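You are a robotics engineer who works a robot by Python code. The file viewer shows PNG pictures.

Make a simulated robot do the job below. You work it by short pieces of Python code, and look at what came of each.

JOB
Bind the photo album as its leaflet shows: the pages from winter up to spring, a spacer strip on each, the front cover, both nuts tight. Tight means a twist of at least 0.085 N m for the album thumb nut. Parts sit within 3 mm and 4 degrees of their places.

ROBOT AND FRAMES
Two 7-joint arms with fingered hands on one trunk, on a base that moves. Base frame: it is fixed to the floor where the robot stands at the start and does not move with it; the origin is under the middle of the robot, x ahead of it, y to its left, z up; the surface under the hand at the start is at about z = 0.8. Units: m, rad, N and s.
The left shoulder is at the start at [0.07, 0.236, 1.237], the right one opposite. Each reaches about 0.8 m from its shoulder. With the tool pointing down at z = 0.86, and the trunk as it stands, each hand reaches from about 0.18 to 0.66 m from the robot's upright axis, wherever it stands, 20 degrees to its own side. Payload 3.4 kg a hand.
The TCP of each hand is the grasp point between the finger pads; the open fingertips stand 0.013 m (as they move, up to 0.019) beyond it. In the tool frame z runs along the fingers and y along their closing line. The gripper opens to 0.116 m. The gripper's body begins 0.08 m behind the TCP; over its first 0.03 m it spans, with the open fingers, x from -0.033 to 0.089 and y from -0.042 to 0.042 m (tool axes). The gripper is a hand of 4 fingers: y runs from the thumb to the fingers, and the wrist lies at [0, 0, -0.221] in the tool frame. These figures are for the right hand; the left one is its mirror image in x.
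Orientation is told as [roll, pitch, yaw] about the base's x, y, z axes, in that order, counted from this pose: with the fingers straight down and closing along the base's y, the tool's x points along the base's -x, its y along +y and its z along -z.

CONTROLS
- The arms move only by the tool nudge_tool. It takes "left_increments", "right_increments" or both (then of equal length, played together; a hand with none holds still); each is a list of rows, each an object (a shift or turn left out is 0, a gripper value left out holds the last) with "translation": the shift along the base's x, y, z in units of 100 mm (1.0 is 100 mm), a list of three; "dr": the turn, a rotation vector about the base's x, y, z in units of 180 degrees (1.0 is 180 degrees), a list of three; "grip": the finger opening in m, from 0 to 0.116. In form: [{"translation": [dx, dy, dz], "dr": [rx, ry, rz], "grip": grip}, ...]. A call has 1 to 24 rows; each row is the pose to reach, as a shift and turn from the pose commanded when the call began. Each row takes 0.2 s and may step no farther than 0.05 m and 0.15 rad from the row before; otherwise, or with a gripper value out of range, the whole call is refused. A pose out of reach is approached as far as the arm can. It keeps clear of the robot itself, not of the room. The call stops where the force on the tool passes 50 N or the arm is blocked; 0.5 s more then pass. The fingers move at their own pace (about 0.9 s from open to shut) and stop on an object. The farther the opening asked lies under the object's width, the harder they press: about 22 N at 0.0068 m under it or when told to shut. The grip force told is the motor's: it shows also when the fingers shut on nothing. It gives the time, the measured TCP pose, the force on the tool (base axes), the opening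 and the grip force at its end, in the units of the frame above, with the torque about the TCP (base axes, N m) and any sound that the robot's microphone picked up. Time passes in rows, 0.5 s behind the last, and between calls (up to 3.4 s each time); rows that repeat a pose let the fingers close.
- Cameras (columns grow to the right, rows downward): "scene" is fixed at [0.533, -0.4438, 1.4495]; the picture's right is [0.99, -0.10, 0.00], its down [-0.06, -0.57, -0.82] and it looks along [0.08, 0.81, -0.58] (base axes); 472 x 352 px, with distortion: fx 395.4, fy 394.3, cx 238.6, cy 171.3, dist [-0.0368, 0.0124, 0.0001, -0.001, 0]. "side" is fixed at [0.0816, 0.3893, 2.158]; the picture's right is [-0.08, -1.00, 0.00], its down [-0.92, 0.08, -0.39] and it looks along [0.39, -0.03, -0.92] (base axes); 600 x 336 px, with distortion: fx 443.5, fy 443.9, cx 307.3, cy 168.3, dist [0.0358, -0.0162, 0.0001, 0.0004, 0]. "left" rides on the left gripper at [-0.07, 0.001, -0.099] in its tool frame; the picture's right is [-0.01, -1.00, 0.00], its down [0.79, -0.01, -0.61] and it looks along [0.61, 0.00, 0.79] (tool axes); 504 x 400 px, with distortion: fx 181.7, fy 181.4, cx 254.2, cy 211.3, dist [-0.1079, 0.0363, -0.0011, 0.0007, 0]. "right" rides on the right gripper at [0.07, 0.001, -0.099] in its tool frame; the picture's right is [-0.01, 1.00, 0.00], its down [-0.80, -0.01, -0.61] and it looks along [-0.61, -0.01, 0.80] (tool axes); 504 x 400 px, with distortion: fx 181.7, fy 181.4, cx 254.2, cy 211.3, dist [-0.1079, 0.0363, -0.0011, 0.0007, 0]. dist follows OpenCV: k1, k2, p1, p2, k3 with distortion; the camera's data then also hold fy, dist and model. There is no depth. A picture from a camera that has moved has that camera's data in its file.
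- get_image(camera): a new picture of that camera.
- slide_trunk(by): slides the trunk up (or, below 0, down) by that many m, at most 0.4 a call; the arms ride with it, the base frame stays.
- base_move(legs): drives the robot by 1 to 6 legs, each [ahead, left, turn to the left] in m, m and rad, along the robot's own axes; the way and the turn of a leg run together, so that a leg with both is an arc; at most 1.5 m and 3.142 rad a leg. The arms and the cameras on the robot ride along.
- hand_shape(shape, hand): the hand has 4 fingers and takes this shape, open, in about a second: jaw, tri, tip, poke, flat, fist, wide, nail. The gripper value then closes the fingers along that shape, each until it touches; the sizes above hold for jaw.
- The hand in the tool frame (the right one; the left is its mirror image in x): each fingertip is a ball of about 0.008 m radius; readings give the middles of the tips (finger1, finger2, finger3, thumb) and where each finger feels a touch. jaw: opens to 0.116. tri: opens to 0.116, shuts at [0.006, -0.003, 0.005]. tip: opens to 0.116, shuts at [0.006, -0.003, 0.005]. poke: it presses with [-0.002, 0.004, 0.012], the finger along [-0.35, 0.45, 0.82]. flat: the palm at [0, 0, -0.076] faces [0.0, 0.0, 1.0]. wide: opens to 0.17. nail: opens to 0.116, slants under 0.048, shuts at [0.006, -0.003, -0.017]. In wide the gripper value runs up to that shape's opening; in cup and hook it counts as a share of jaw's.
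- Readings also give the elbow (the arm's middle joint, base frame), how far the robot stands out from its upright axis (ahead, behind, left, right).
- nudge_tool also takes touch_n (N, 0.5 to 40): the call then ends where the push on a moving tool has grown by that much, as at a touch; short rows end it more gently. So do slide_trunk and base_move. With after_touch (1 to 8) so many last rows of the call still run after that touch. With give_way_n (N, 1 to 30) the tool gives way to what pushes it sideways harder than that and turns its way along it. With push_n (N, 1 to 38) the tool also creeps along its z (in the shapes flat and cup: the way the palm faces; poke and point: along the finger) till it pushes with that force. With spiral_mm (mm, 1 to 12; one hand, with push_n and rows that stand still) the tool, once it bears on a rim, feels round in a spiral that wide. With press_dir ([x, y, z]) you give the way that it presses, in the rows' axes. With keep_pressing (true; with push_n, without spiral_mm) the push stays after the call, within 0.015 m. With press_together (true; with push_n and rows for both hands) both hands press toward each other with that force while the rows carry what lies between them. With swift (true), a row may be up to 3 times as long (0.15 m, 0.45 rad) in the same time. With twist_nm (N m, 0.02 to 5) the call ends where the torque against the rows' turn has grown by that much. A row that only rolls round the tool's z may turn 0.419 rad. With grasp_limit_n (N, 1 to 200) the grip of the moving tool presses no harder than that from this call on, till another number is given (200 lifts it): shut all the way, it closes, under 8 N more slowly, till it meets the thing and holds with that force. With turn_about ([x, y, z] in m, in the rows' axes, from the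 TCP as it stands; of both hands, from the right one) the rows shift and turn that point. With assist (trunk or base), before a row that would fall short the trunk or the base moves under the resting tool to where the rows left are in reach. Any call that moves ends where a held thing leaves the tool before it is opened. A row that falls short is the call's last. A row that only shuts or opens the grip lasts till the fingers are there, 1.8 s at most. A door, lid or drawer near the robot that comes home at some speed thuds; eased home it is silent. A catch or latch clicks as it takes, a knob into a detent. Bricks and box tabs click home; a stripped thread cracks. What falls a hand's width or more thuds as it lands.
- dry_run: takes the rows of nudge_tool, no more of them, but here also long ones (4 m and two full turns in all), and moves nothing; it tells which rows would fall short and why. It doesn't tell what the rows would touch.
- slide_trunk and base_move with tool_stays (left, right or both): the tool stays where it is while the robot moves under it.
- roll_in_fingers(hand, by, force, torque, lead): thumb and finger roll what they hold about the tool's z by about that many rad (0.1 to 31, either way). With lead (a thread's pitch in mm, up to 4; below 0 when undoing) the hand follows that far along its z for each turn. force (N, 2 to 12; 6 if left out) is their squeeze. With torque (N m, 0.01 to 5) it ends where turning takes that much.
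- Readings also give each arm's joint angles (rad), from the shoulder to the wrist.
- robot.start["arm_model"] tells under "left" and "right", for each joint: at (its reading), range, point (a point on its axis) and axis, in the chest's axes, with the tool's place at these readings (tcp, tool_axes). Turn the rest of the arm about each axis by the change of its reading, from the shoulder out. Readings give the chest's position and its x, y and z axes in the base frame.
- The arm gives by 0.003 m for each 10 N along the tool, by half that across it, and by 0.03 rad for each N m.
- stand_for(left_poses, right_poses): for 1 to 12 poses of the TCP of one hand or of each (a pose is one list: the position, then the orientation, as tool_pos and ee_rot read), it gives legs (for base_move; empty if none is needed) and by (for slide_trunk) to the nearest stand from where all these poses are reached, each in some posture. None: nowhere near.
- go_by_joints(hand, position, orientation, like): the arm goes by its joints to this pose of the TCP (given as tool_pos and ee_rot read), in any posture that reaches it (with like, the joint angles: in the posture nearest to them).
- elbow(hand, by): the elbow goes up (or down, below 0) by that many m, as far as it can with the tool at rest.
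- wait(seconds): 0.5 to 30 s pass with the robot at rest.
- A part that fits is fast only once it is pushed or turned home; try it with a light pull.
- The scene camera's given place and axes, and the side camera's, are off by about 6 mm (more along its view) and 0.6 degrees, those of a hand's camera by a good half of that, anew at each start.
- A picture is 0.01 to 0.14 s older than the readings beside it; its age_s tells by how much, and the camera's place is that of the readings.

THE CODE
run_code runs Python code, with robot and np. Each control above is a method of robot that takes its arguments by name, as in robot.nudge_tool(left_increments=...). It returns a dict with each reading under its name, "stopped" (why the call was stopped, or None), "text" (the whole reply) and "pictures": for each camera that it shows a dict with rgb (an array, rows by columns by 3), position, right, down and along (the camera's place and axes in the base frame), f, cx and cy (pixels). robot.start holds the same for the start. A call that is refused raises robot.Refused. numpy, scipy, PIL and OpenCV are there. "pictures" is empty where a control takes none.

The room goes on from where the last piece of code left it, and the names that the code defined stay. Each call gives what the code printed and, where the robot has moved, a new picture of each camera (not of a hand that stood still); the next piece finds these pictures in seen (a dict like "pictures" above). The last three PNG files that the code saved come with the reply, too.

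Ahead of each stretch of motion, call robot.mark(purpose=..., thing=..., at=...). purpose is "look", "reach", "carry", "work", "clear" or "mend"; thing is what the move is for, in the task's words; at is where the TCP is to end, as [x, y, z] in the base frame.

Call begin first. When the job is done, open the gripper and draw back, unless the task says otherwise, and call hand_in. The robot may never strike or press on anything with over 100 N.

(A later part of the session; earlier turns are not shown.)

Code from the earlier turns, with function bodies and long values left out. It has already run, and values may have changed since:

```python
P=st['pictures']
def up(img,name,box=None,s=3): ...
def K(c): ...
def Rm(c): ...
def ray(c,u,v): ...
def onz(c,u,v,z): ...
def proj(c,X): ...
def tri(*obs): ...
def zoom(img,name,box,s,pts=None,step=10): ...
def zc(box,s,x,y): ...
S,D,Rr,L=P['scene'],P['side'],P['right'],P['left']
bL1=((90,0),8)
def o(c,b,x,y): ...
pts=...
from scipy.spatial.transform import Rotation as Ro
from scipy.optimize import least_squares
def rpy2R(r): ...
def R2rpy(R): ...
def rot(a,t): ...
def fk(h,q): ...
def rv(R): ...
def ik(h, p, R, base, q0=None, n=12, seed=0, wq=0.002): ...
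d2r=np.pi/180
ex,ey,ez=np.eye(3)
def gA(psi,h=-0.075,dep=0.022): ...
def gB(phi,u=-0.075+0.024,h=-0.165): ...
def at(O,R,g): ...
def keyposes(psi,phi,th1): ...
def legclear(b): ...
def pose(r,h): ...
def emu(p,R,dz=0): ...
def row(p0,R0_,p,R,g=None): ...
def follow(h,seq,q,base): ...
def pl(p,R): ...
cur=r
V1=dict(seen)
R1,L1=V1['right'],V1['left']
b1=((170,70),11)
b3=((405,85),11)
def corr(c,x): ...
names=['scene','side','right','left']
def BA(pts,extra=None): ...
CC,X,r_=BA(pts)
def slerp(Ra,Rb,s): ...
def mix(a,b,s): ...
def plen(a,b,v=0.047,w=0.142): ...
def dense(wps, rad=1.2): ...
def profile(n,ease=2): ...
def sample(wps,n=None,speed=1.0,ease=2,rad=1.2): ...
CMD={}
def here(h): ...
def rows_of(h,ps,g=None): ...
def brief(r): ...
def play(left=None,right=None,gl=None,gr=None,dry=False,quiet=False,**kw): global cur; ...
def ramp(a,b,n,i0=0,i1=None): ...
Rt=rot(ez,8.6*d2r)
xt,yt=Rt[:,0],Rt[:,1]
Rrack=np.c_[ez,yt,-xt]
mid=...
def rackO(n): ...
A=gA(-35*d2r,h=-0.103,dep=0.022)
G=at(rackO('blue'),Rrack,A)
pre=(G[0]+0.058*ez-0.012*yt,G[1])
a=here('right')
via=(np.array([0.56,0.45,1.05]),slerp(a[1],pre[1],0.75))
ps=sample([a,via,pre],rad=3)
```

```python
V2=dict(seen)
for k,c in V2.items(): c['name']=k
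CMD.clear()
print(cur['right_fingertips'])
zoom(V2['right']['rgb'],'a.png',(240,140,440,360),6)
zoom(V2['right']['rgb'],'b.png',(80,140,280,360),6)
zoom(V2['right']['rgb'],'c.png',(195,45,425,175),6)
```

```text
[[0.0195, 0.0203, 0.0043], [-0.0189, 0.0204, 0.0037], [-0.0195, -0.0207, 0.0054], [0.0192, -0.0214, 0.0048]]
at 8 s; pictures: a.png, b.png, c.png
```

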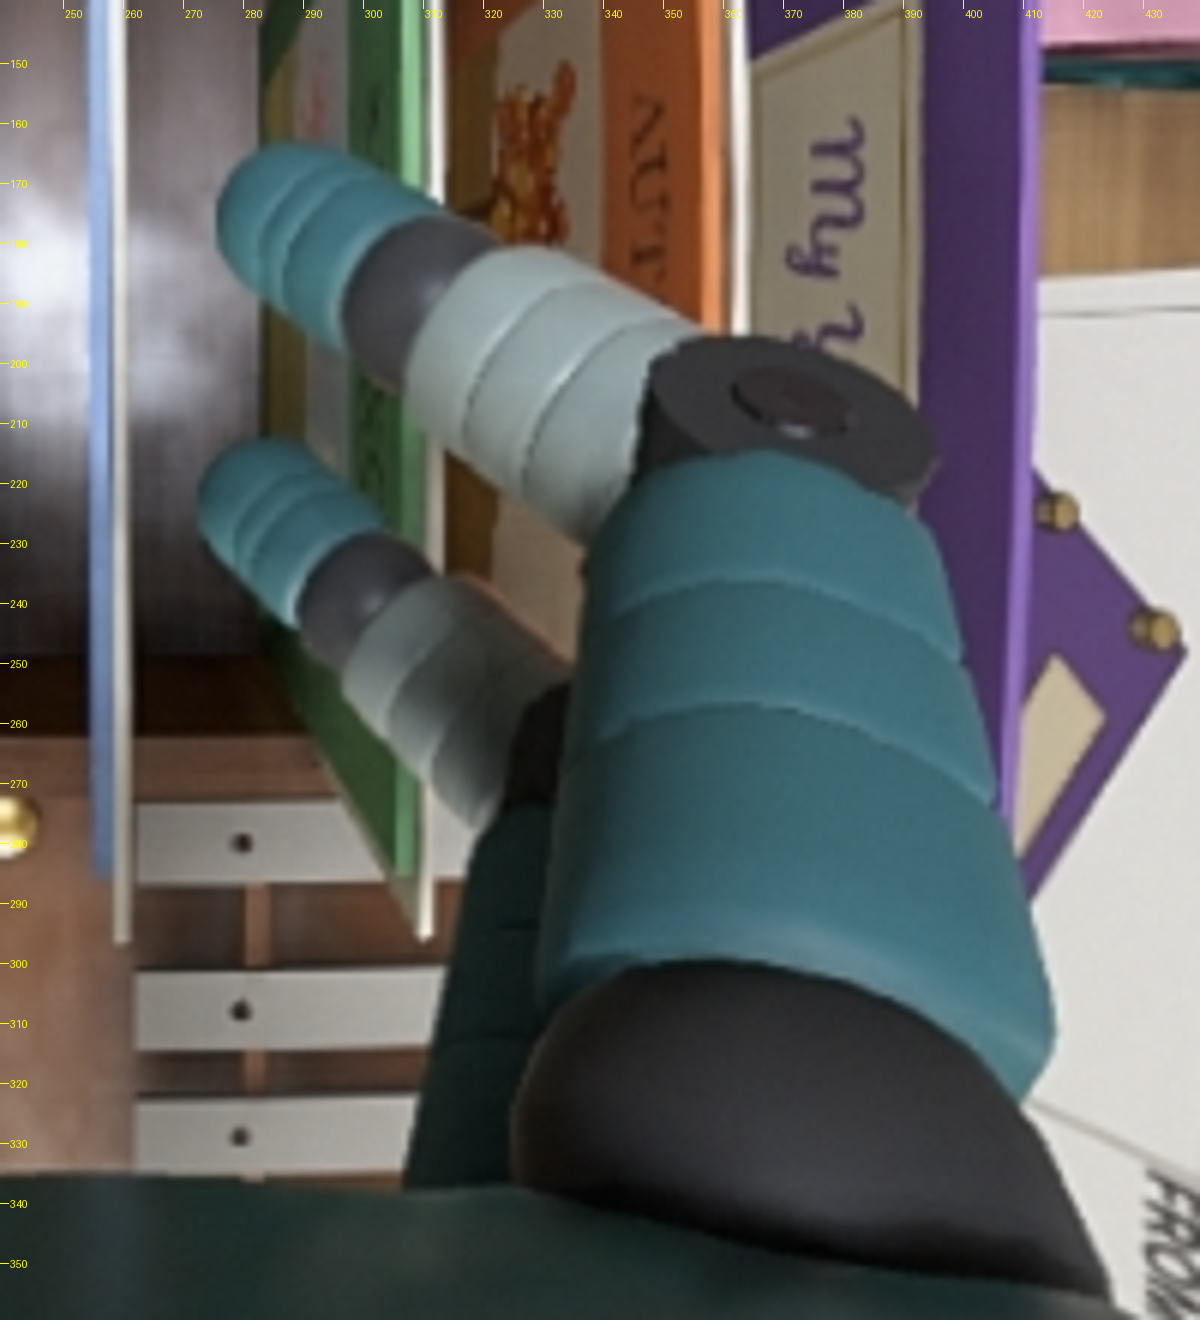

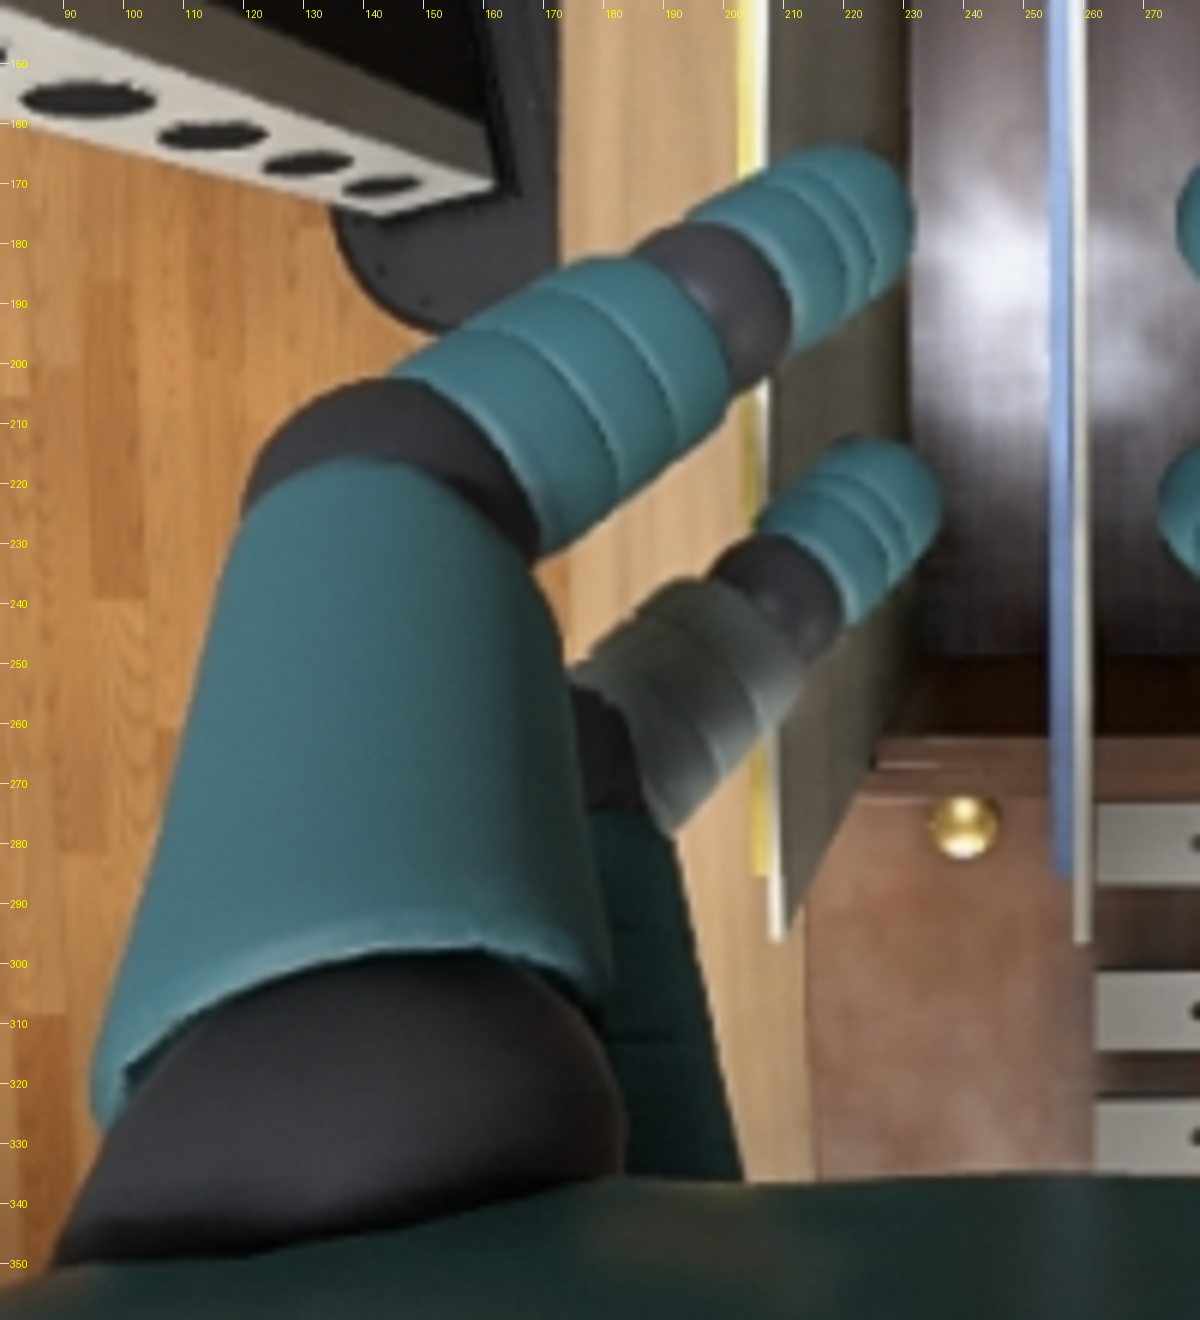

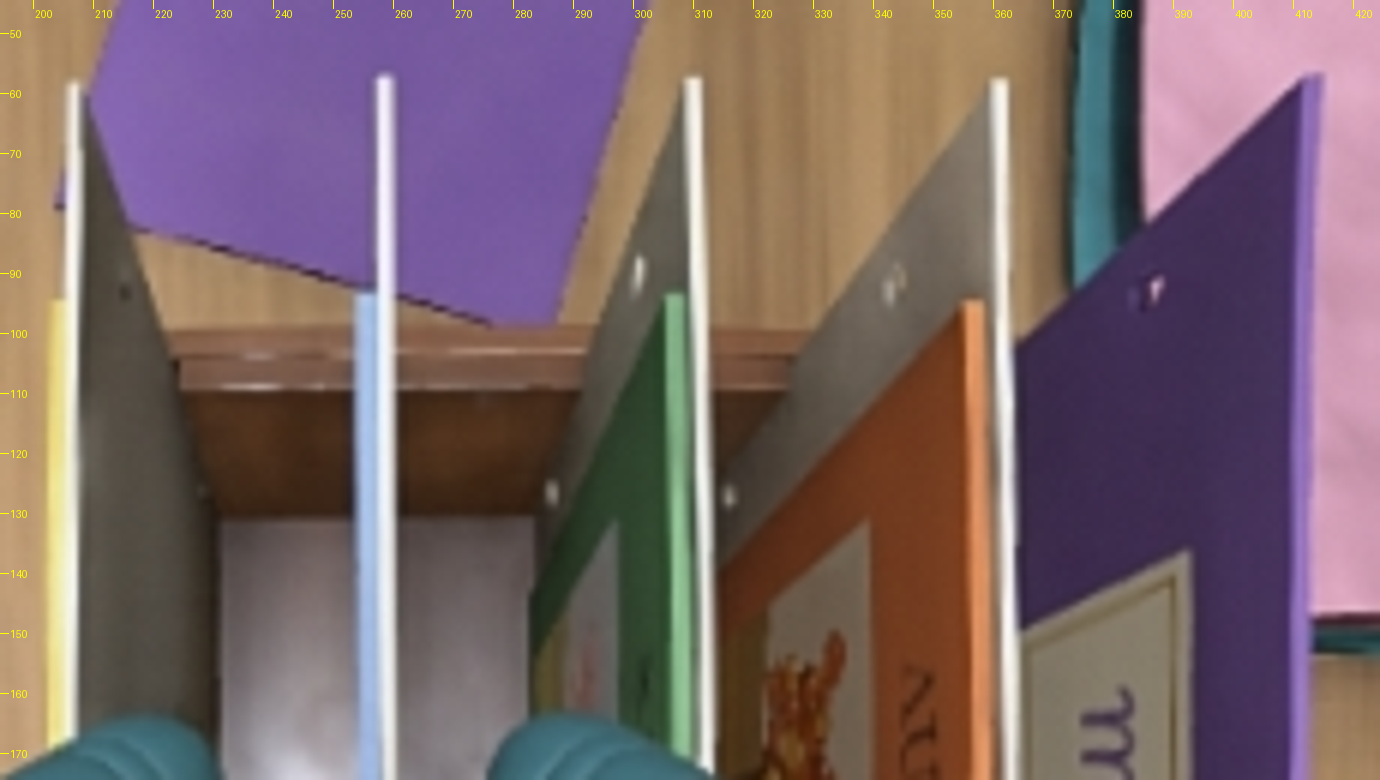

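```python
R2=V2['right'];pT,RT=pose(cur,'right')
def onplane(c,u,v,p0,n):
    o_,d=ray(c,u,v);return o_+d*((p0-o_)@n)/(d@n)
R2c=corr(R2,CC['right'])
def intool(c,u,v,xx): return (RT.T@(onplane(c,u,v,pT+xx*RT[:,0],RT[:,0])-pT)).round(4)
bb=((240,140),6)
for c in (R2,R2c):
  print('tip centres',intool(c,288.3,175.5,0.0195),intool(c,283,222.5,-0.0189),intool(c,219,176,0.0192),intool(c,226,222.5,-0.0195))
  print('outer side near',[intool(c,*zc(*bb,x,y),0.019) for x,y in [(330,145),(430,200),(560,250),(690,330),(935,460),(990,790),(1055,1030)]])
  print('inner side near',[intool(c,*zc(*bb,x,y),0.019) for x,y in [(217,220),(345,355),(585,545),(540,990)]])
  print('far',[intool(c,*zc(*bb,x,y),-0.019) for x,y in [(198,495),(300,630),(475,830),(405,1180),(380,530),(560,660)]])
bc=((195,45),6)
obs={'yTL':(75,80),'bTL':(385,75),'gTL':(694,77),'oTL':(1000,78),'cTL':(1315,74)}
for k,(x,y) in obs.items(): pts[k]=pts[k]+[o(R2,bc,x,y)]
pts['bTR']+=[o(R2,bb,123,943)];pts['gTR']+=[o(R2,bb,426,940)];pts['yTR']+=[o(R2,((80,140),6),776,940)]
pts['s1n']+=[o(R2,bb,241,843)];pts['s2n']+=[o(R2,bb,240,1010)];pts['s3n']+=[o(R2,bb,239,1137)]
pts['oHole']+=[o(R2,bc,894,282)]
pts['oHole2']=[o(R2,bc,729,497)]
pts.pop('oHole2')
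pts['bcNR']+=[o(R2,bc,54,209)]
pts['nut1']+=[o(R2,((80,140),6),963,827)]
def extra(Xd,cc):
    e=[]
    for a,b in (('postNbase','postFbase'),('postNtop','postFtop'),('bcNL','bcFL'),('bcNL','bcNR'),('bcNL','postNbase'),('trayNR','trayFR'),('trayNR','trayNL'),('s1n','s4f'),('yTL','oTR'),('bTL','gTR'),('yTR','oTL'),('tabNL','tabNR')): e.append((Xd[a][2]-Xd[b][2])/0.0005)
    e.append((Xd['bcNL'][2]-Xd['tabNL'][2]-0.003)/0.001)
    return e
CC,X,r_=BA(pts,extra)
print({k:v.round(4) for k,v in CC.items()},np.sqrt(np.mean(r_.fun**2)))
for k,v in X.items(): print(k,v.round(4))
```

```text
tip centres [0.0195 0.0232 0.0075] [-0.0189  0.023   0.0067] [ 0.0192 -0.0208  0.0085] [-0.0195 -0.0202  0.008 ]
outer side near [array([0.019 , 0.0309, 0.0278]), array([0.019 , 0.0392, 0.0125]), array([0.019 , 0.0497, 0.0008]), array([ 0.019 ,  0.0566, -0.0145]), array([ 0.019 ,  0.0682, -0.0338]), array([ 0.019 ,  0.0526, -0.0634]), array([ 0.019 ,  0.0471, -0.0763])]
inner side near [array([0.019 , 0.0153, 0.0077]), array([ 0.019 ,  0.0238, -0.0183]), array([ 0.019 ,  0.0362, -0.0425]), array([ 0.019 ,  0.0231, -0.0734])]
far [array([-0.019 ,  0.0151,  0.0075]), array([-0.019 ,  0.0245, -0.0155]), array([-0.019 ,  0.0371, -0.0409]), array([-0.019 ,  0.0243, -0.07  ]), array([-0.019 ,  0.0368,  0.0005]), array([-0.019 ,  0.052 , -0.0206])]
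tip centres [0.0195 0.0223 0.0066] [-0.0189  0.022   0.0061] [ 0.0192 -0.0214  0.0077] [-0.0195 -0.021   0.0073]
outer side near [array([0.019 , 0.0299, 0.0266]), array([0.019 , 0.0381, 0.0114]), array([ 0.019 ,  0.0486, -0.0001]), array([ 0.019 ,  0.0554, -0.0153]), array([ 0.019 ,  0.067 , -0.0343]), array([ 0.019 ,  0.0518, -0.0636]), array([ 0.019 ,  0.0464, -0.0765])]
inner side near [array([0.019 , 0.0145, 0.0067]), array([ 0.019 ,  0.0231, -0.0191]), array([ 0.019 ,  0.0355, -0.043 ]), array([ 0.019 ,  0.0227, -0.0736])]
far [array([-0.019 ,  0.0142,  0.0069]), array([-0.019 ,  0.0237, -0.016 ]), array([-0.019 ,  0.0364, -0.0412]), array([-0.019 ,  0.0238, -0.0702]), array([-0.019 ,  0.0358, -0.    ]), array([-0.019,  0.051, -0.021])]
{'scene': array([-0.0002,  0.0002, -0.0017, -0.0045, -0.0036,  0.0078]), 'side': array([ 0.0015, -0.0062,  0.0019,  0.0033, -0.0011,  0.0011]), 'right': array([-0.0021,  0.001 ,  0.0028,  0.0018,  0.0038, -0.0011]), 'left': array([-0.0005, -0.0006, -0.0031,  0.0009, -0.0008, -0.0005])} 0.7461205837479098
s1n [0.6139 0.172  0.8234]
s1f [0.7025 0.1848 0.8239]
s2n [0.6214 0.1228 0.8232]
s2f [0.7105 0.1361 0.8232]
s3n [0.6275 0.0834 0.823 ]
s3f [0.7165 0.0965 0.823 ]
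s4n [0.6343 0.0361 0.8233]
s4f [0.7231 0.0488 0.8234]
nut1 [0.5475 0.1664 0.8201]
nut2 [0.5487 0.0193 0.8194]
trayNR [ 0.5254 -0.0064  0.8106]
trayFR [0.7701 0.0302 0.8107]
trayNL [0.4618 0.4256 0.8107]
yTR [0.5266 0.2051 0.9625]
yTL [0.4963 0.4115 0.9623]
bTR [0.5711 0.213  0.9648]
bTL [0.5406 0.4172 0.9631]
gTR [0.6152 0.2184 0.9633]
gTL [0.5847 0.4241 0.9624]
oTR [0.6596 0.2254 0.9625]
oTL [0.629  0.4309 0.9623]
cTR [0.7047 0.2331 0.9614]
cTL [0.6739 0.4379 0.9619]
oHole [0.6293 0.4187 0.9336]
postFbase [0.5817 0.6736 0.8069]
postFtop [0.5819 0.6726 0.8376]
postNbase [0.4931 0.6858 0.8066]
postNtop [0.4937 0.6853 0.8376]
bcNL [0.4656 0.702  0.8065]
bcFL [0.6123 0.6815 0.8065]
bcNR [0.4355 0.4947 0.8065]
tabNL [0.3426 0.7679 0.803 ]
tabNR [ 0.5042 -0.351   0.8029]
at 8 s; pictures: none, as the robot has not moved
```

```python
known=[]
ft=np.array(cur['right_fingertips'])
for f_,uv in zip(ft,[(288.3,175.5),(283,222.5),(226,222.5),(219,176)]): known.append((R2,pT+RT@f_,uv,(0.5,2.0)))
def extra2(Xd,cc):
    e=extra(Xd,cc)
    for c,Xk,uv,sg in known: e+=list((proj(corr(c,cc[c['name']]),Xk)[0]-uv)/sg)
    return e
CC,X,r_=BA(pts,extra2)
print({k:v.round(4) for k,v in CC.items()},np.sqrt(np.mean(r_.fun**2)),r_.fun[-8:].round(1))
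for k in ['yTL','yTR','bTL','bTR','gTL','gTR','oTL','oTR','cTL','cTR','postNtop','postFtop','bcNL','s1n','s4f','tabNL']: print(k,X[k].round(4))
R2c=corr(R2,CC['right'])
zt=0.9625
for nm,a_,b_ in [('y',o(R2,bc,75,80),o(R2,((80,140),6),776,940)),('b',o(R2,bc,385,75),o(R2,bb,123,943)),('g',o(R2,bc,694,77),o(R2,bb,426,940))]:
    p1=onz(R2c,*a_[1:],zt);p2=onz(R2c,*b_[1:],zt);d=p1-p2;print(nm,p1.round(4),p2.round(4),np.linalg.norm(d).round(4),np.degrees(np.arctan2(d[1],d[0])).round(2),(p1@xt).round(4),(p2@xt).round(4))
print('mat',onz(R2c,*zc(*bc,366,293),zt-0.002).round(4),onz(R2c,*zc(*bb,101,878),zt-0.002).round(4))
print('o,c',onz(R2c,*zc(*bc,1000,78),zt)@xt,onz(R2c,*zc(*bc,1315,74),zt)@xt, 'hand',pT@xt)
```

```text
{'scene': array([ 0.0007,  0.0006, -0.0009, -0.0042, -0.0033,  0.0074]), 'side': array([ 0.0014, -0.0071,  0.0025,  0.0039, -0.0008,  0.0013]), 'right': array([-0.0012,  0.0009,  0.0038,  0.0013,  0.0052, -0.0008]), 'left': array([-0.0007, -0.0016, -0.0026,  0.001 , -0.0006, -0.0001])} 0.7450758820817065 [ 0.1 -0.3  0.8  0.7  1.4  0.5 -0.7 -0.1]
yTL [0.4968 0.4118 0.9611]
yTR [0.5273 0.2054 0.9616]
bTL [0.5413 0.4174 0.962 ]
bTR [0.5718 0.2132 0.9639]
gTL [0.5853 0.4244 0.9612]
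gTR [0.6158 0.2186 0.9622]
oTL [0.6296 0.4309 0.9613]
oTR [0.6603 0.2259 0.9613]
cTL [0.6746 0.4382 0.9606]
cTR [0.7053 0.2334 0.9604]
postNtop [0.4941 0.6858 0.8365]
postFtop [0.5824 0.6731 0.8364]
bcNL [0.4659 0.7025 0.8053]
s1n [0.6144 0.1723 0.8224]
s4f [0.7237 0.049  0.8224]
tabNL [0.3429 0.7684 0.8019]
y [0.4974 0.4108 0.9625] [0.5276 0.2058 0.9625] 0.2072 98.36 0.5532 0.5524
b [0.5415 0.4169 0.9625] [0.5719 0.2124 0.9625] 0.2067 98.46 0.5978 0.5973
g [0.5852 0.4231 0.9625] [0.6157 0.2186 0.9625] 0.2067 98.48 0.6419 0.6415
mat [0.5433 0.3855 0.9605] [0.5675 0.2209 0.9605]
o,c 0.6861982370330415 0.7309664368223012 hand 0.5935541606162629
at 8 s; pictures: none, as the robot has not moved
```

```python
Rt=rot(ez,8.45*d2r);xt,yt=Rt[:,0],Rt[:,1];Rrack=np.c_[ez,yt,-xt]
zt=0.960
p1=onz(R2c,*o(R2,bc,385,75)[1:],zt);p2=onz(R2c,*o(R2,bb,123,943)[1:],zt);print(np.linalg.norm(p1-p2))
midb=(p1+p2)/2
slot={'yellow':-1,'blue':0,'green':1,'orange':2,'cover':3}
def rackO(n): return midb+0.045*slot[n]*xt-0.075*ez+0.093*yt-(0.0015 if n!='cover' else 0)*xt
A=gA(-15*d2r,h=-0.101,dep=0.011);B=gB(0,u=-0.075+0.009,h=-0.164)
Rh=rot(ez,-10*d2r)@rot(ey,50*d2r)@np.c_[ez,ey,-ex];Oh=np.array([0.50,0.70,1.04])
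Rb0=rot(ez,-8.1*d2r);postC=(X['postNtop']+X['postFtop'])/2
Rp=Rb0@rot(ex,-12*d2r)
Ah,Bh=at(Oh,Rh,A),at(Oh,Rh,B);Bready=(Bh[0]-0.045*Bh[1][:,2],Bh[1])
def basenow(r=None):
    r=r or cur;cp=r['chest position'];ax=np.array(r['chest axes']);return (cp[0],cp[1],np.arctan2(ax[0][1],ax[0][0]),cp[2])
bn=basenow();print(bn)
for nm,h,ps_ in [('Bready','left',Bready),('Bh','left',Bh),('Bp','left',at(postC-0.008*ez,Rp,B)),('Ah','right',Ah)]:
    q0=np.array([-0.1,0.3,-1.3,1.5,0.9,1.2,-1.0]) if h=='left' else np.array([0.98,0.7,-0.97,1.53,2.19,-1.54,1.39])
    print(nm,ps_[0].round(3),(ps_[0]-0.221*ps_[1][:,2]).round(3),ik(h,*ps_,bn,q0=q0)[0])
print(robot.stand_for(left_poses=[pl(*Bready),pl(*Bh),pl(*at(postC-0.008*ez,Rp,B)),pl(at(postC-0.008*ez,Rp,B)[0]-0.05*Rp[:,0],at(postC,Rp,B)[1])])['text'])
def fkw(h,q,bn):
    p,R,P_=fk(h,q);Rb=rot(ez,bn[2]);t=np.array([bn[0],bn[1],bn[3]]);return Rb@p+t,Rb@R,P_@Rb.T+t
qa=np.array(cur['left_joint angles']);qb=ik('left',*Bready,bn,q0=np.array([-0.1,0.3,-1.3,1.5,0.9,1.2,-1.0]))[0][1]
for s in np.linspace(0,1,9):
    p,R,P_=fkw('left',qa+(qb-qa)*s,bn);print(p.round(3),P_[5].round(3),P_[3].round(3))
G=at(rackO('blue'),Rrack,A);print(G[0])
a=here('right')
up1=(G[0]+0.08*ez,G[1],1.0);up2=(G[0]+0.17*ez+0.10*yt,G[1],1.5)
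play(right=[G,up1,up2,Ah],dry=True)
```

```text
0.21014843653114745
(0.1129, 0.5069, np.float64(0.3501209339857669), 1.2379)
Bready [0.388 0.553 0.969] [0.221 0.583 0.827] (np.float64(0.0), array([-0.17,  0.28, -1.17,  1.5 ,  0.48,  1.27, -0.65]), array([0.05, 0.79, 0.97]), 0.68)
Bh [0.422 0.547 0.998] [0.255 0.577 0.856] (np.float64(0.0), array([-0.09,  0.27, -1.18,  1.57,  0.56,  1.16, -0.71]), array([0.07, 0.79, 0.97]), 0.67)
Bp [0.45  0.53  0.863] [0.231 0.561 0.863] (np.float64(0.0), array([-0.12,  0.28, -1.25,  1.61,  1.29,  0.81, -0.99]), array([0.06, 0.79, 0.97]), 0.68)
Ah [0.531 0.592 1.081] [0.682 0.507 1.218] (np.float64(0.0), array([ 1.3 ,  0.64, -1.24,  1.45,  2.24, -1.62,  1.49]), array([0.52, 0.25, 1.18]), 0.39)
legs: []
by: 0.0
[0.332 1.052 1.138] [0.331 1.051 1.359] [0.057 1.021 1.229]
[0.355 0.957 1.064] [0.38  1.043 1.267] [0.086 1.02  1.193]
[0.355 0.858 1.022] [0.41  1.015 1.168] [0.105 1.01  1.151]
[0.347 0.769 1.011] [0.418 0.971 1.07 ] [0.116 0.99  1.108]
[0.343 0.701 1.02 ] [0.405 0.91  0.982] [0.116 0.962 1.065]
[0.35  0.653 1.031] [0.374 0.837 0.909] [0.108 0.926 1.028]
[0.366 0.621 1.029] [0.33  0.755 0.857] [0.092 0.883 0.998]
[0.382 0.591 1.008] [0.277 0.668 0.829] [0.071 0.836 0.979]
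[0.388 0.553 0.971] [0.222 0.581 0.827] [0.046 0.785 0.97 ]
[0.55640982 0.30688575 0.949     ]
4 rows: every row is in reach
at 8 s; pictures: scene, side
```

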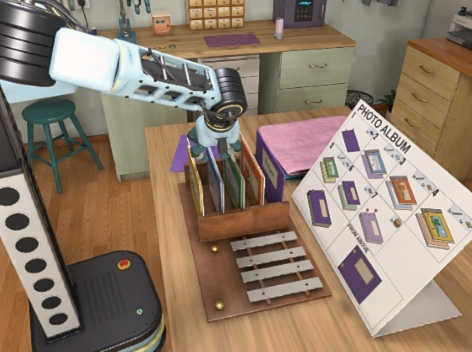

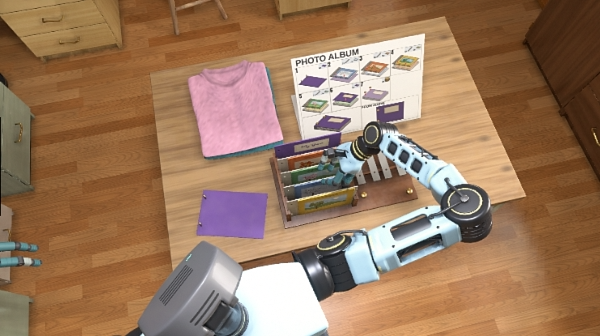

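```python
Bwait=(np.array([0.345,0.575,1.01]),Bh[1])
sol=ik('left',*Bwait,bn,q0=np.array([-0.1,0.3,-1.3,1.5,0.9,1.2,-1.0]))[0];qb=sol[1];print(sol)
def tabdist(p):
    q=Rt.T@(p-np.array([0.343,0.768,0.801]));d=np.array([max(-q[0],0),max(q[1],0),max(q[2],0)]);return np.linalg.norm(d)
mn=9
for s in np.linspace(0,1,17):
    p,R,P_=fkw('left',qa+(qb-qa)*s,bn)
    mn=min(mn,tabdist(P_[5]),tabdist(p-0.12*R[:,2]),tabdist((P_[5]+P_[3])/2))
print('min',mn)
if mn>0.085:
    robot.mark(purpose="reach",thing="winter page",at=Bh[0].tolist())
    cur=robot.go_by_joints(hand='left',position=Bwait[0].tolist(),orientation=R2rpy(Bwait[1]).tolist(),like=qb.tolist());brief(cur)
    CMD.clear()
```

```text
(np.float64(0.0), array([-0.25,  0.48, -1.21,  1.79,  0.52,  1.23, -0.76]), array([0.01, 0.83, 0.99]), 0.72)
min 0.09817948538732979
Traceback (most recent call last):
  File "code21", line 13, in <module>
    cur=robot.go_by_joints(hand='left',position=Bwait[0].tolist(),orientation=R2rpy(Bwait[1]).tolist(),like=qb.tolist());brief(cur)
Refused: it found no way there; nothing moved
at 8 s; pictures: scene, side
```

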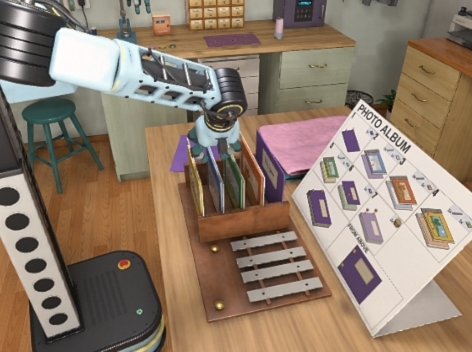

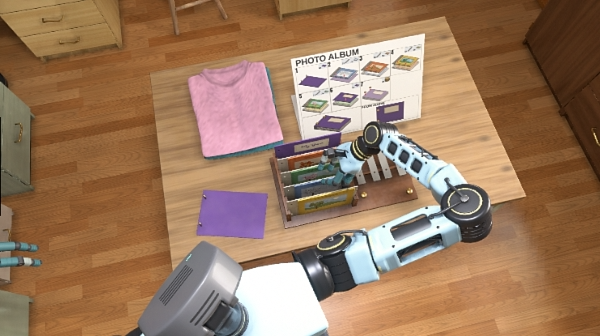

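```python
print(robot.stand_for(left_poses=[pl(*Bwait)])['text'])
a=here('left')
def jpath(h,qa,qb,end,n=12):
    a=here(h);f0=fkw(h,qa,bn);f1=fkw(h,qb,bn);out=[a]
    for s in np.linspace(0,1,n+1)[1:]:
        p,R,_=fkw(h,qa+(qb-qa)*s,bn)
        dp=(1-s)*(a[0]-f0[0])+s*(end[0]-f1[0]);dw=(1-s)*rv(a[1]@f0[1].T)+s*rv(end[1]@f1[1].T)
        out.append((p+dp,Ro.from_rotvec(dw).as_matrix()@R))
    return out
wp=jpath('left',qa,qb,Bwait)
ps=sample(wp,rad=0.4);print(len(ps))
play(left=ps if len(ps)<=24 else wp[1:],dry=True)
```

```text
legs: []
by: 0.0
29
12 rows: left hand would fall short: row 11, 12 (row 11: the arm would meet the robot's body; short by 0.011 m and 2.601 rad; another posture of the arm reaches the last pose; with assist the robot looks for a place from which the rows are in reach)
left fingertips at the last pose, as now bent (base frame): [[0.302, 0.563, 1.064], [0.309, 0.6, 1.064], [0.392, 0.586, 0.963], [0.386, 0.548, 0.963]]
at 8 s; pictures: scene, side
```

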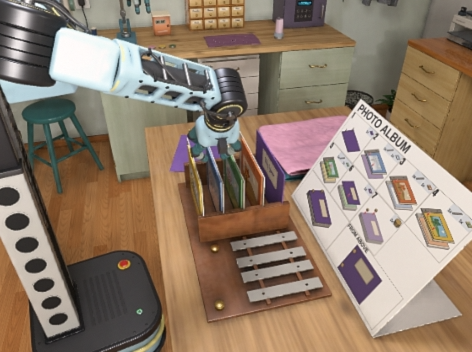

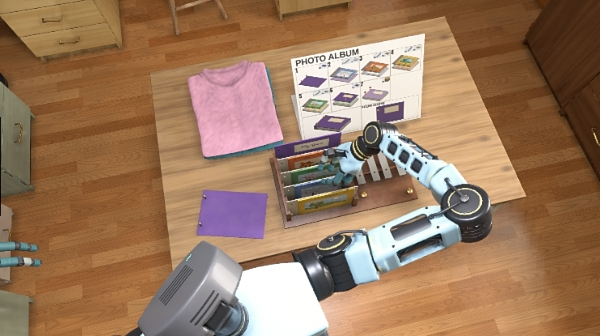

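```python
def rows_of(h,ps,g=None):
    p0,R0_=here(h);out=[];prev=np.zeros(3)
    for i,q in enumerate(ps):
        gi=g[i] if isinstance(g,(list,np.ndarray)) else g
        d=row(p0,R0_,q[0],q[1],gi);w=np.array(d['dr']);n=np.linalg.norm(w)
        if n>1e-6:
            w2=w*(n-2)/n
            if np.linalg.norm(w2-prev)<np.linalg.norm(w-prev): w=w2
        d['dr']=w.tolist();prev=w;out.append(d)
    return out
print([np.round(d['dr'],2).tolist() for d in rows_of('left',wp[1:])])
play(left=wp[1:],dry=True)
Bp=at(postC-0.008*ez,Rp,B)
play(left=wp[1:]+[Bready,Bh,(Bp[0]+0.03*ez,Bp[1]),Bp,(Bp[0]-0.05*Rp[:,0],Bp[1]),Bwait],dry=True)
```

```text
[[-0.08, 0.02, -0.03], [-0.17, 0.05, -0.04], [-0.25, 0.08, -0.04], [-0.34, 0.12, -0.03], [-0.43, 0.17, -0.01], [-0.51, 0.21, 0.02], [-0.59, 0.27, 0.07], [-0.66, 0.34, 0.12], [-0.72, 0.41, 0.19], [-0.76, 0.49, 0.26], [-0.8, 0.58, 0.34], [-0.81, 0.68, 0.42]]
12 rows: every row is in reach
18 rows: every row is in reach
at 8 s; pictures: scene, side
```

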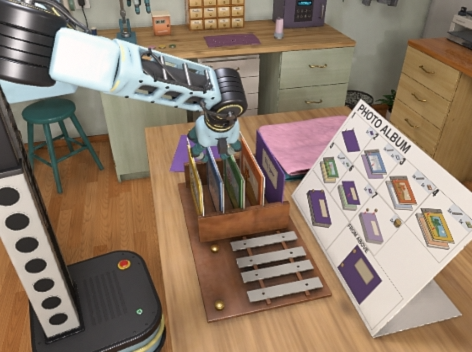

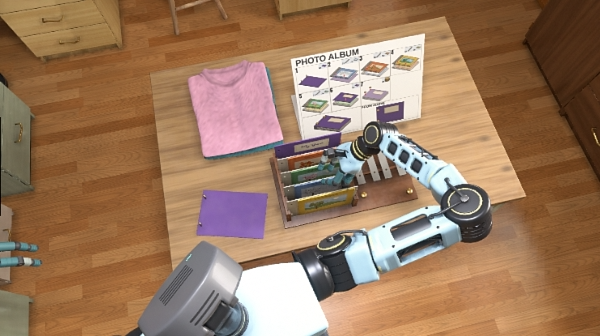

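```python
psL=sample(wp,rad=0.4,n=32,ease=2)
partL=[here('left')]+psL[:16]
psL1=sample(partL,rad=0.4);print(len(psL1))
a=here('right')
psR=sample([a,(G[0]+0.028*ez,G[1],0.5),G],speed=0.5);print(len(psR))
n=max(len(psL1),len(psR)+4)
gr=ramp(0.025,0.015,len(psR),0,3)+[0.015]+[0.0]*(n-len(psR)-1)
psR=psR+[G]*(n-len(psR))
robot.mark(purpose="reach",thing="winter page",at=G[0].tolist())
r=play(left=psL1,right=psR,gr=gr,gl=ramp(0.116,0.06,len(psL1)))
print(r['right_fingertips'])
```

```text
16
8
  err left [ 1.1 -1.4  0.6] [ 0.0014 -0.0005 -0.0007]
  err right [-0.  -0.4  0.5] [-0.0014 -0.0031 -0.0015]
t 11.8 stopped: None
  left [0.3071, 0.6832, 1.035] [-1.971, 0.81, -0.62] F [0.1, 0.2, 0.1] T [0.02, 0.01, -0.01] w 0.0596 gf 0.0 q [0.257, 0.899, -0.801, 1.806, -0.492, 1.616, -0.935]
  right [0.5564, 0.3065, 0.9495] [0.003, 0.26, -1.424] F [1.2, -1.0, -1.0] T [0.02, 0.01, 0.0] w 0.0022 gf 22.0 q [0.382, 1.768, -0.726, 2.182, 1.754, -1.026, 0.616]
  | right_touch: [[0.0194, 0.0019, 0.0041], [-0.0193, 0.0017, 0.0041], [-0.0187, -0.003, 0.0043], [0.0191, -0.0029, 0.004]]
  | left joints allow a turn about the tool's z of: [2.443, -4.363]
  | right joints allow a turn about the tool's z of: [3.142, -3.491]
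[[0.0194, 0.0064, 0.004], [-0.019, 0.0068, 0.0041], [-0.0187, -0.0084, 0.0038], [0.0189, -0.0084, 0.0044]]
at 12 s; pictures: scene, right, left, side
```

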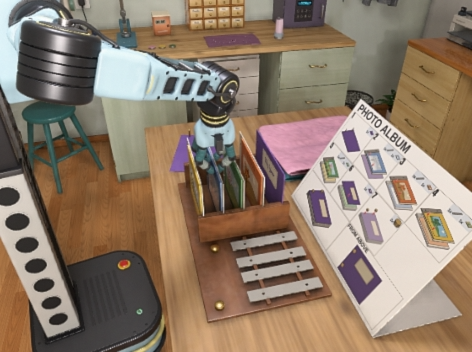

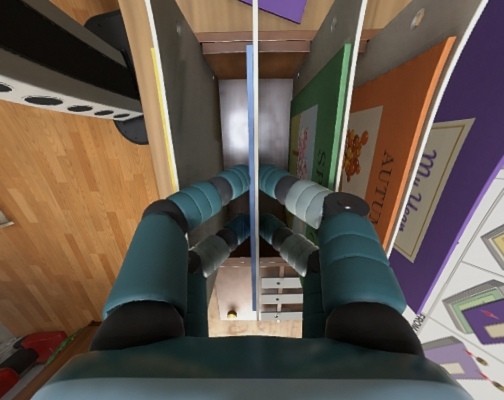

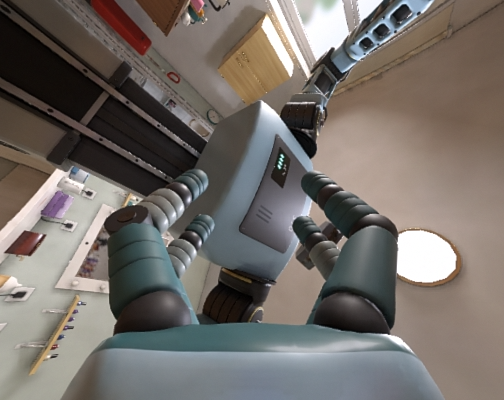

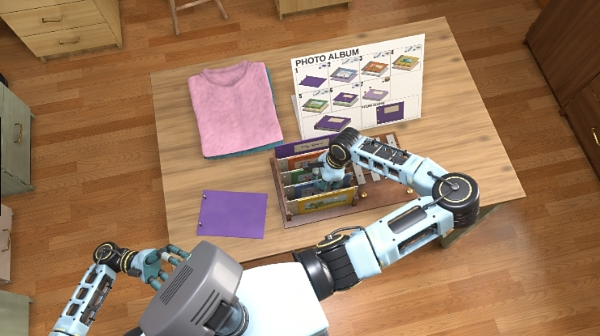

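```python
def pagepose(T,g): 
    R=T[1]@g[1].T;return T[0]-R@g[0],R
def carrypath(name):
    G=at(rackO(name),Rrack,A)
    return [G,(G[0]+0.085*ez,G[1],0.4),(G[0]+0.175*ez+0.07*yt,G[1],1.0),Ah]
def checkcarry(ps,name):
    s0=rackO(name)@xt;worst=9
    for i in range(len(ps)-1):
      for t in (0,.5):
        O,R=pagepose(mix(ps[i],ps[i+1],t),A)
        for h in np.linspace(-0.198,0.012,8):
            p=O+R@np.array([-0.075,h,0]);off=abs(p@xt-s0);yy=p@yt-midb@yt
            if off>0.02: worst=min(worst,max(p[2]-0.96,yy-0.105))
    return worst
wpR=carrypath('blue');psR=sample(wpR,speed=0.75,ease=3);print(len(psR),checkcarry(psR,'blue'))
psL2=sample([here('left')]+psL[16:],rad=0.4);print(len(psL2))
if play(left=psL2,right=psR,dry=True) and checkcarry(psR,'blue')>0.015:
    robot.mark(purpose="carry",thing="winter page",at=Ah[0].tolist())
    r=play(left=psL2,right=psR,gl=ramp(0.06,0.028,len(psL2)))
```

```text
17 0.012906882159953725
16
17 rows: every row is in reach
at 12 s; pictures: scene, side
```

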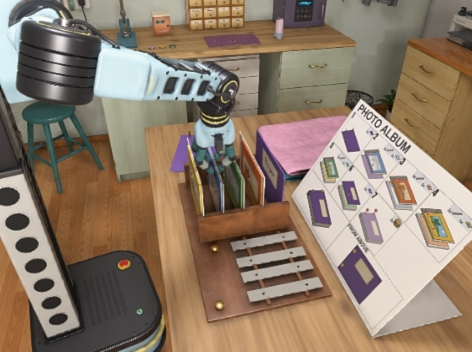

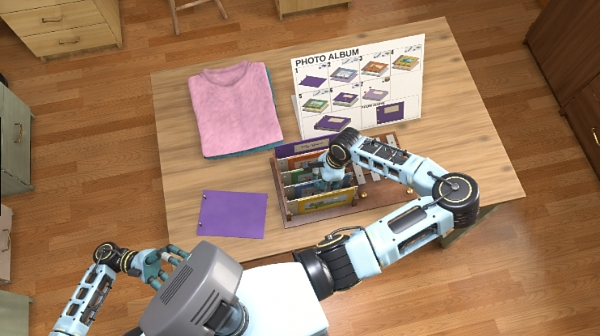

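```python
def carrypath(name,G=None):
    G=G or at(rackO(name),Rrack,A)
    return [G,(G[0]+0.09*ez,G[1],0.4),(G[0]+0.19*ez+0.085*yt,G[1],1.0),Ah]
wpR=carrypath('blue');psR=sample(wpR,speed=0.75,ease=3);print(len(psR),checkcarry(psR,'blue'),max(p[0][0] for p in psL2))
if play(left=psL2,right=psR,dry=True) and checkcarry(psR,'blue')>0.015:
    robot.mark(purpose="carry",thing="winter page",at=Ah[0].tolist())
    r=play(left=psL2,right=psR,gl=ramp(0.06,0.028,len(psL2)))
```

```text
18 0.020540141956080338 0.3449999999999998
18 rows: every row is in reach
  err left [-2.6  0.8  1.7] [0.0002 0.0009 0.0003]
  err right [-1.  -0.1 -0.4] [-0.0065 -0.0024  0.003 ]
t 16.8 stopped: None
  left [0.3424, 0.5758, 1.0117] [2.268, 0.0, -1.745] F [-0.8, 1.2, 0.3] T [-0.02, 0.0, -0.02] w 0.0275 gf 0.0 q [-0.374, 0.44, -1.079, 1.799, 0.379, 1.183, -0.663]
  right [0.5297, 0.5919, 1.0807] [-0.885, 0.162, -1.944] F [-0.4, 0.2, -0.7] T [-0.01, -0.05, 0.0] w 0.0022 gf 22.0 q [1.103, 0.571, -0.935, 1.473, 2.046, -1.761, 1.593]
  | right_touch: [[0.0191, 0.0019, 0.004], [-0.0189, 0.002, 0.004], [-0.0191, -0.0029, 0.004], [0.0193, -0.003, 0.0044]]
  | left joints allow a turn about the tool's z of: [2.967, -4.189]
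  | right joints allow a turn about the tool's z of: [1.571, -4.538]
at 17 s; pictures: scene, right, left, side
```

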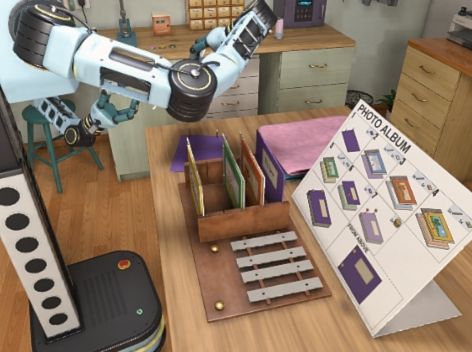

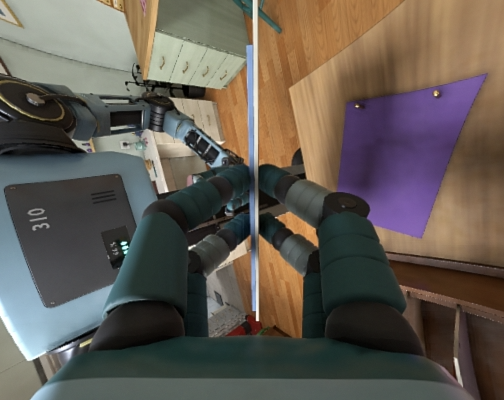

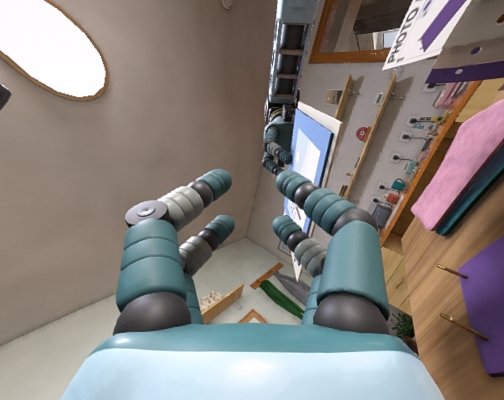

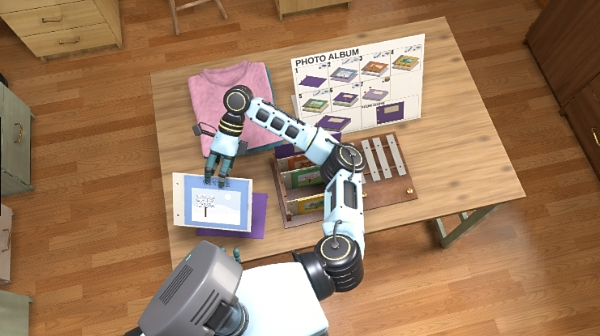

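```python
def cam(n,V=None):
    c=(V or seen)[n];c['name']=n;return corr(c,CC[n])
def corners(O,R,n=0): return np.array([O+R@np.array([u,h,n]) for u,h in [(0.075,0.012),(0.075,-0.198),(-0.075,-0.198),(-0.075,0.012),(0.045,0),(-0.045,0)]])
V3=dict(seen)
O,R=pagepose(pose(cur,'right'),A)
zoom(seen['left']['rgb'],'a.png',(240,90,360,300),5,pts=proj(cam('left'),corners(O,R,-0.0015)))
zoom(seen['side']['rgb'],'b.png',(160,160,275,245),10,pts=proj(cam('side'),corners(O,R)))
zoom(seen['left']['rgb'],'c.png',(420,240,504,370),8,pts=proj(cam('left'),[X['postNtop'],X['postFtop'],X['postNbase'],X['postFbase']]))
```

```text
at 17 s; pictures: a.png, b.png, c.png
```

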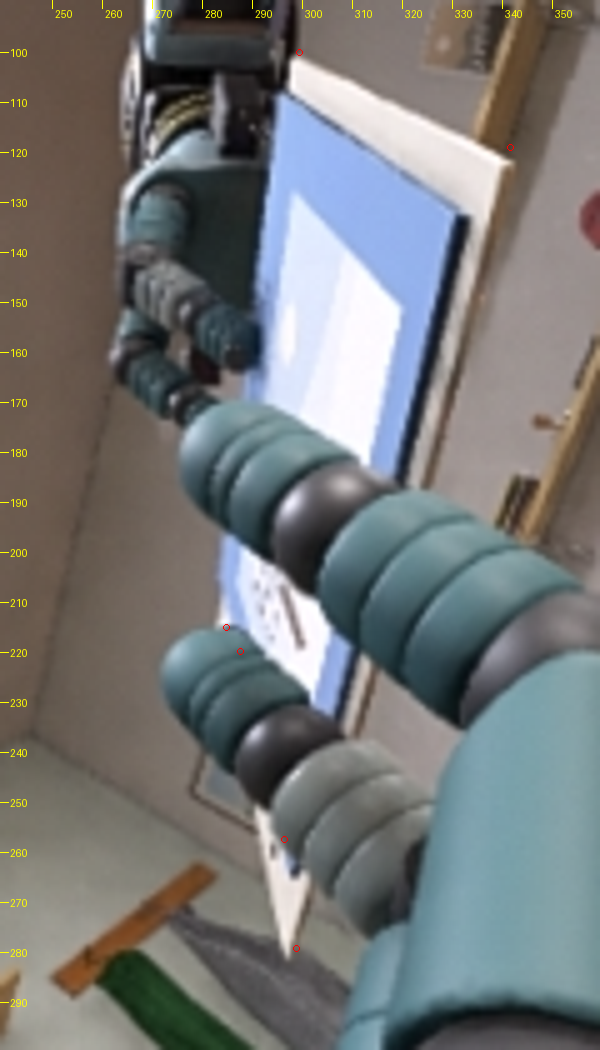

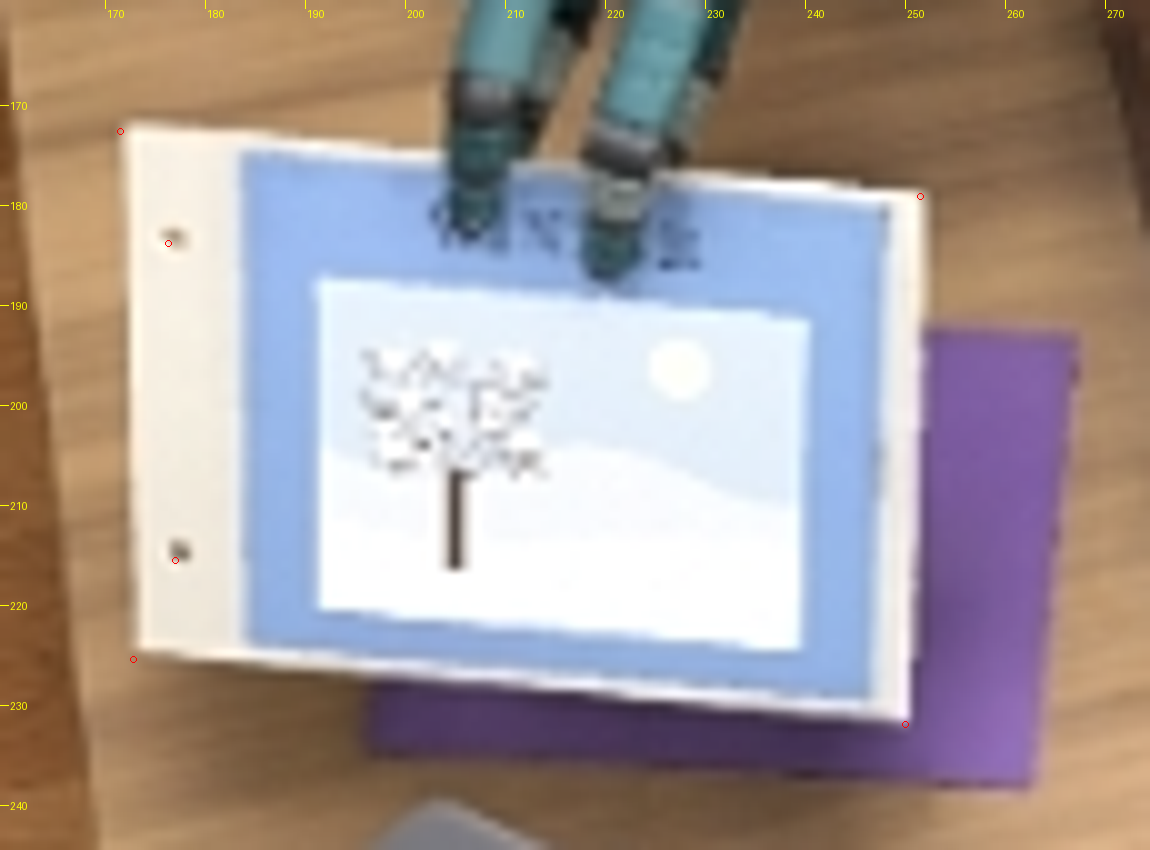

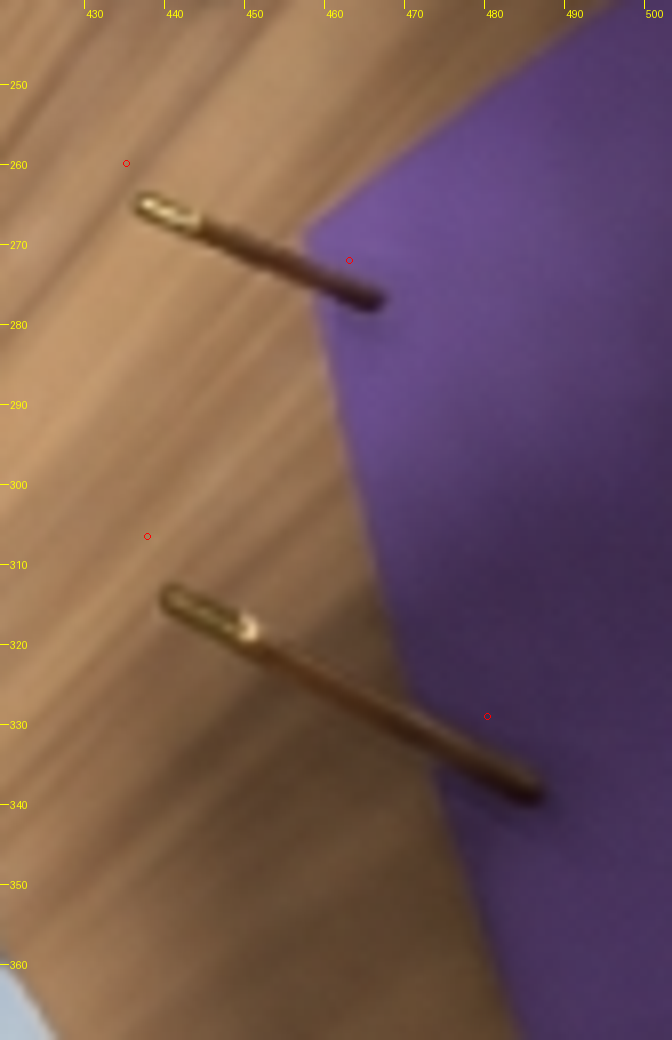

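```python
zoom(V3['right']['rgb'],'a.png',(330,60,504,250),6)
zoom(V3['left']['rgb'],'b.png',(190,160,320,250),9)
print(cur['left_fingertips'])
```

```text
[[-0.0193, 0.0219, 0.0042], [0.0187, 0.0222, 0.0043], [0.0183, -0.0219, 0.0046], [-0.0193, -0.0219, 0.0056]]
at 17 s; pictures: a.png, b.png
```

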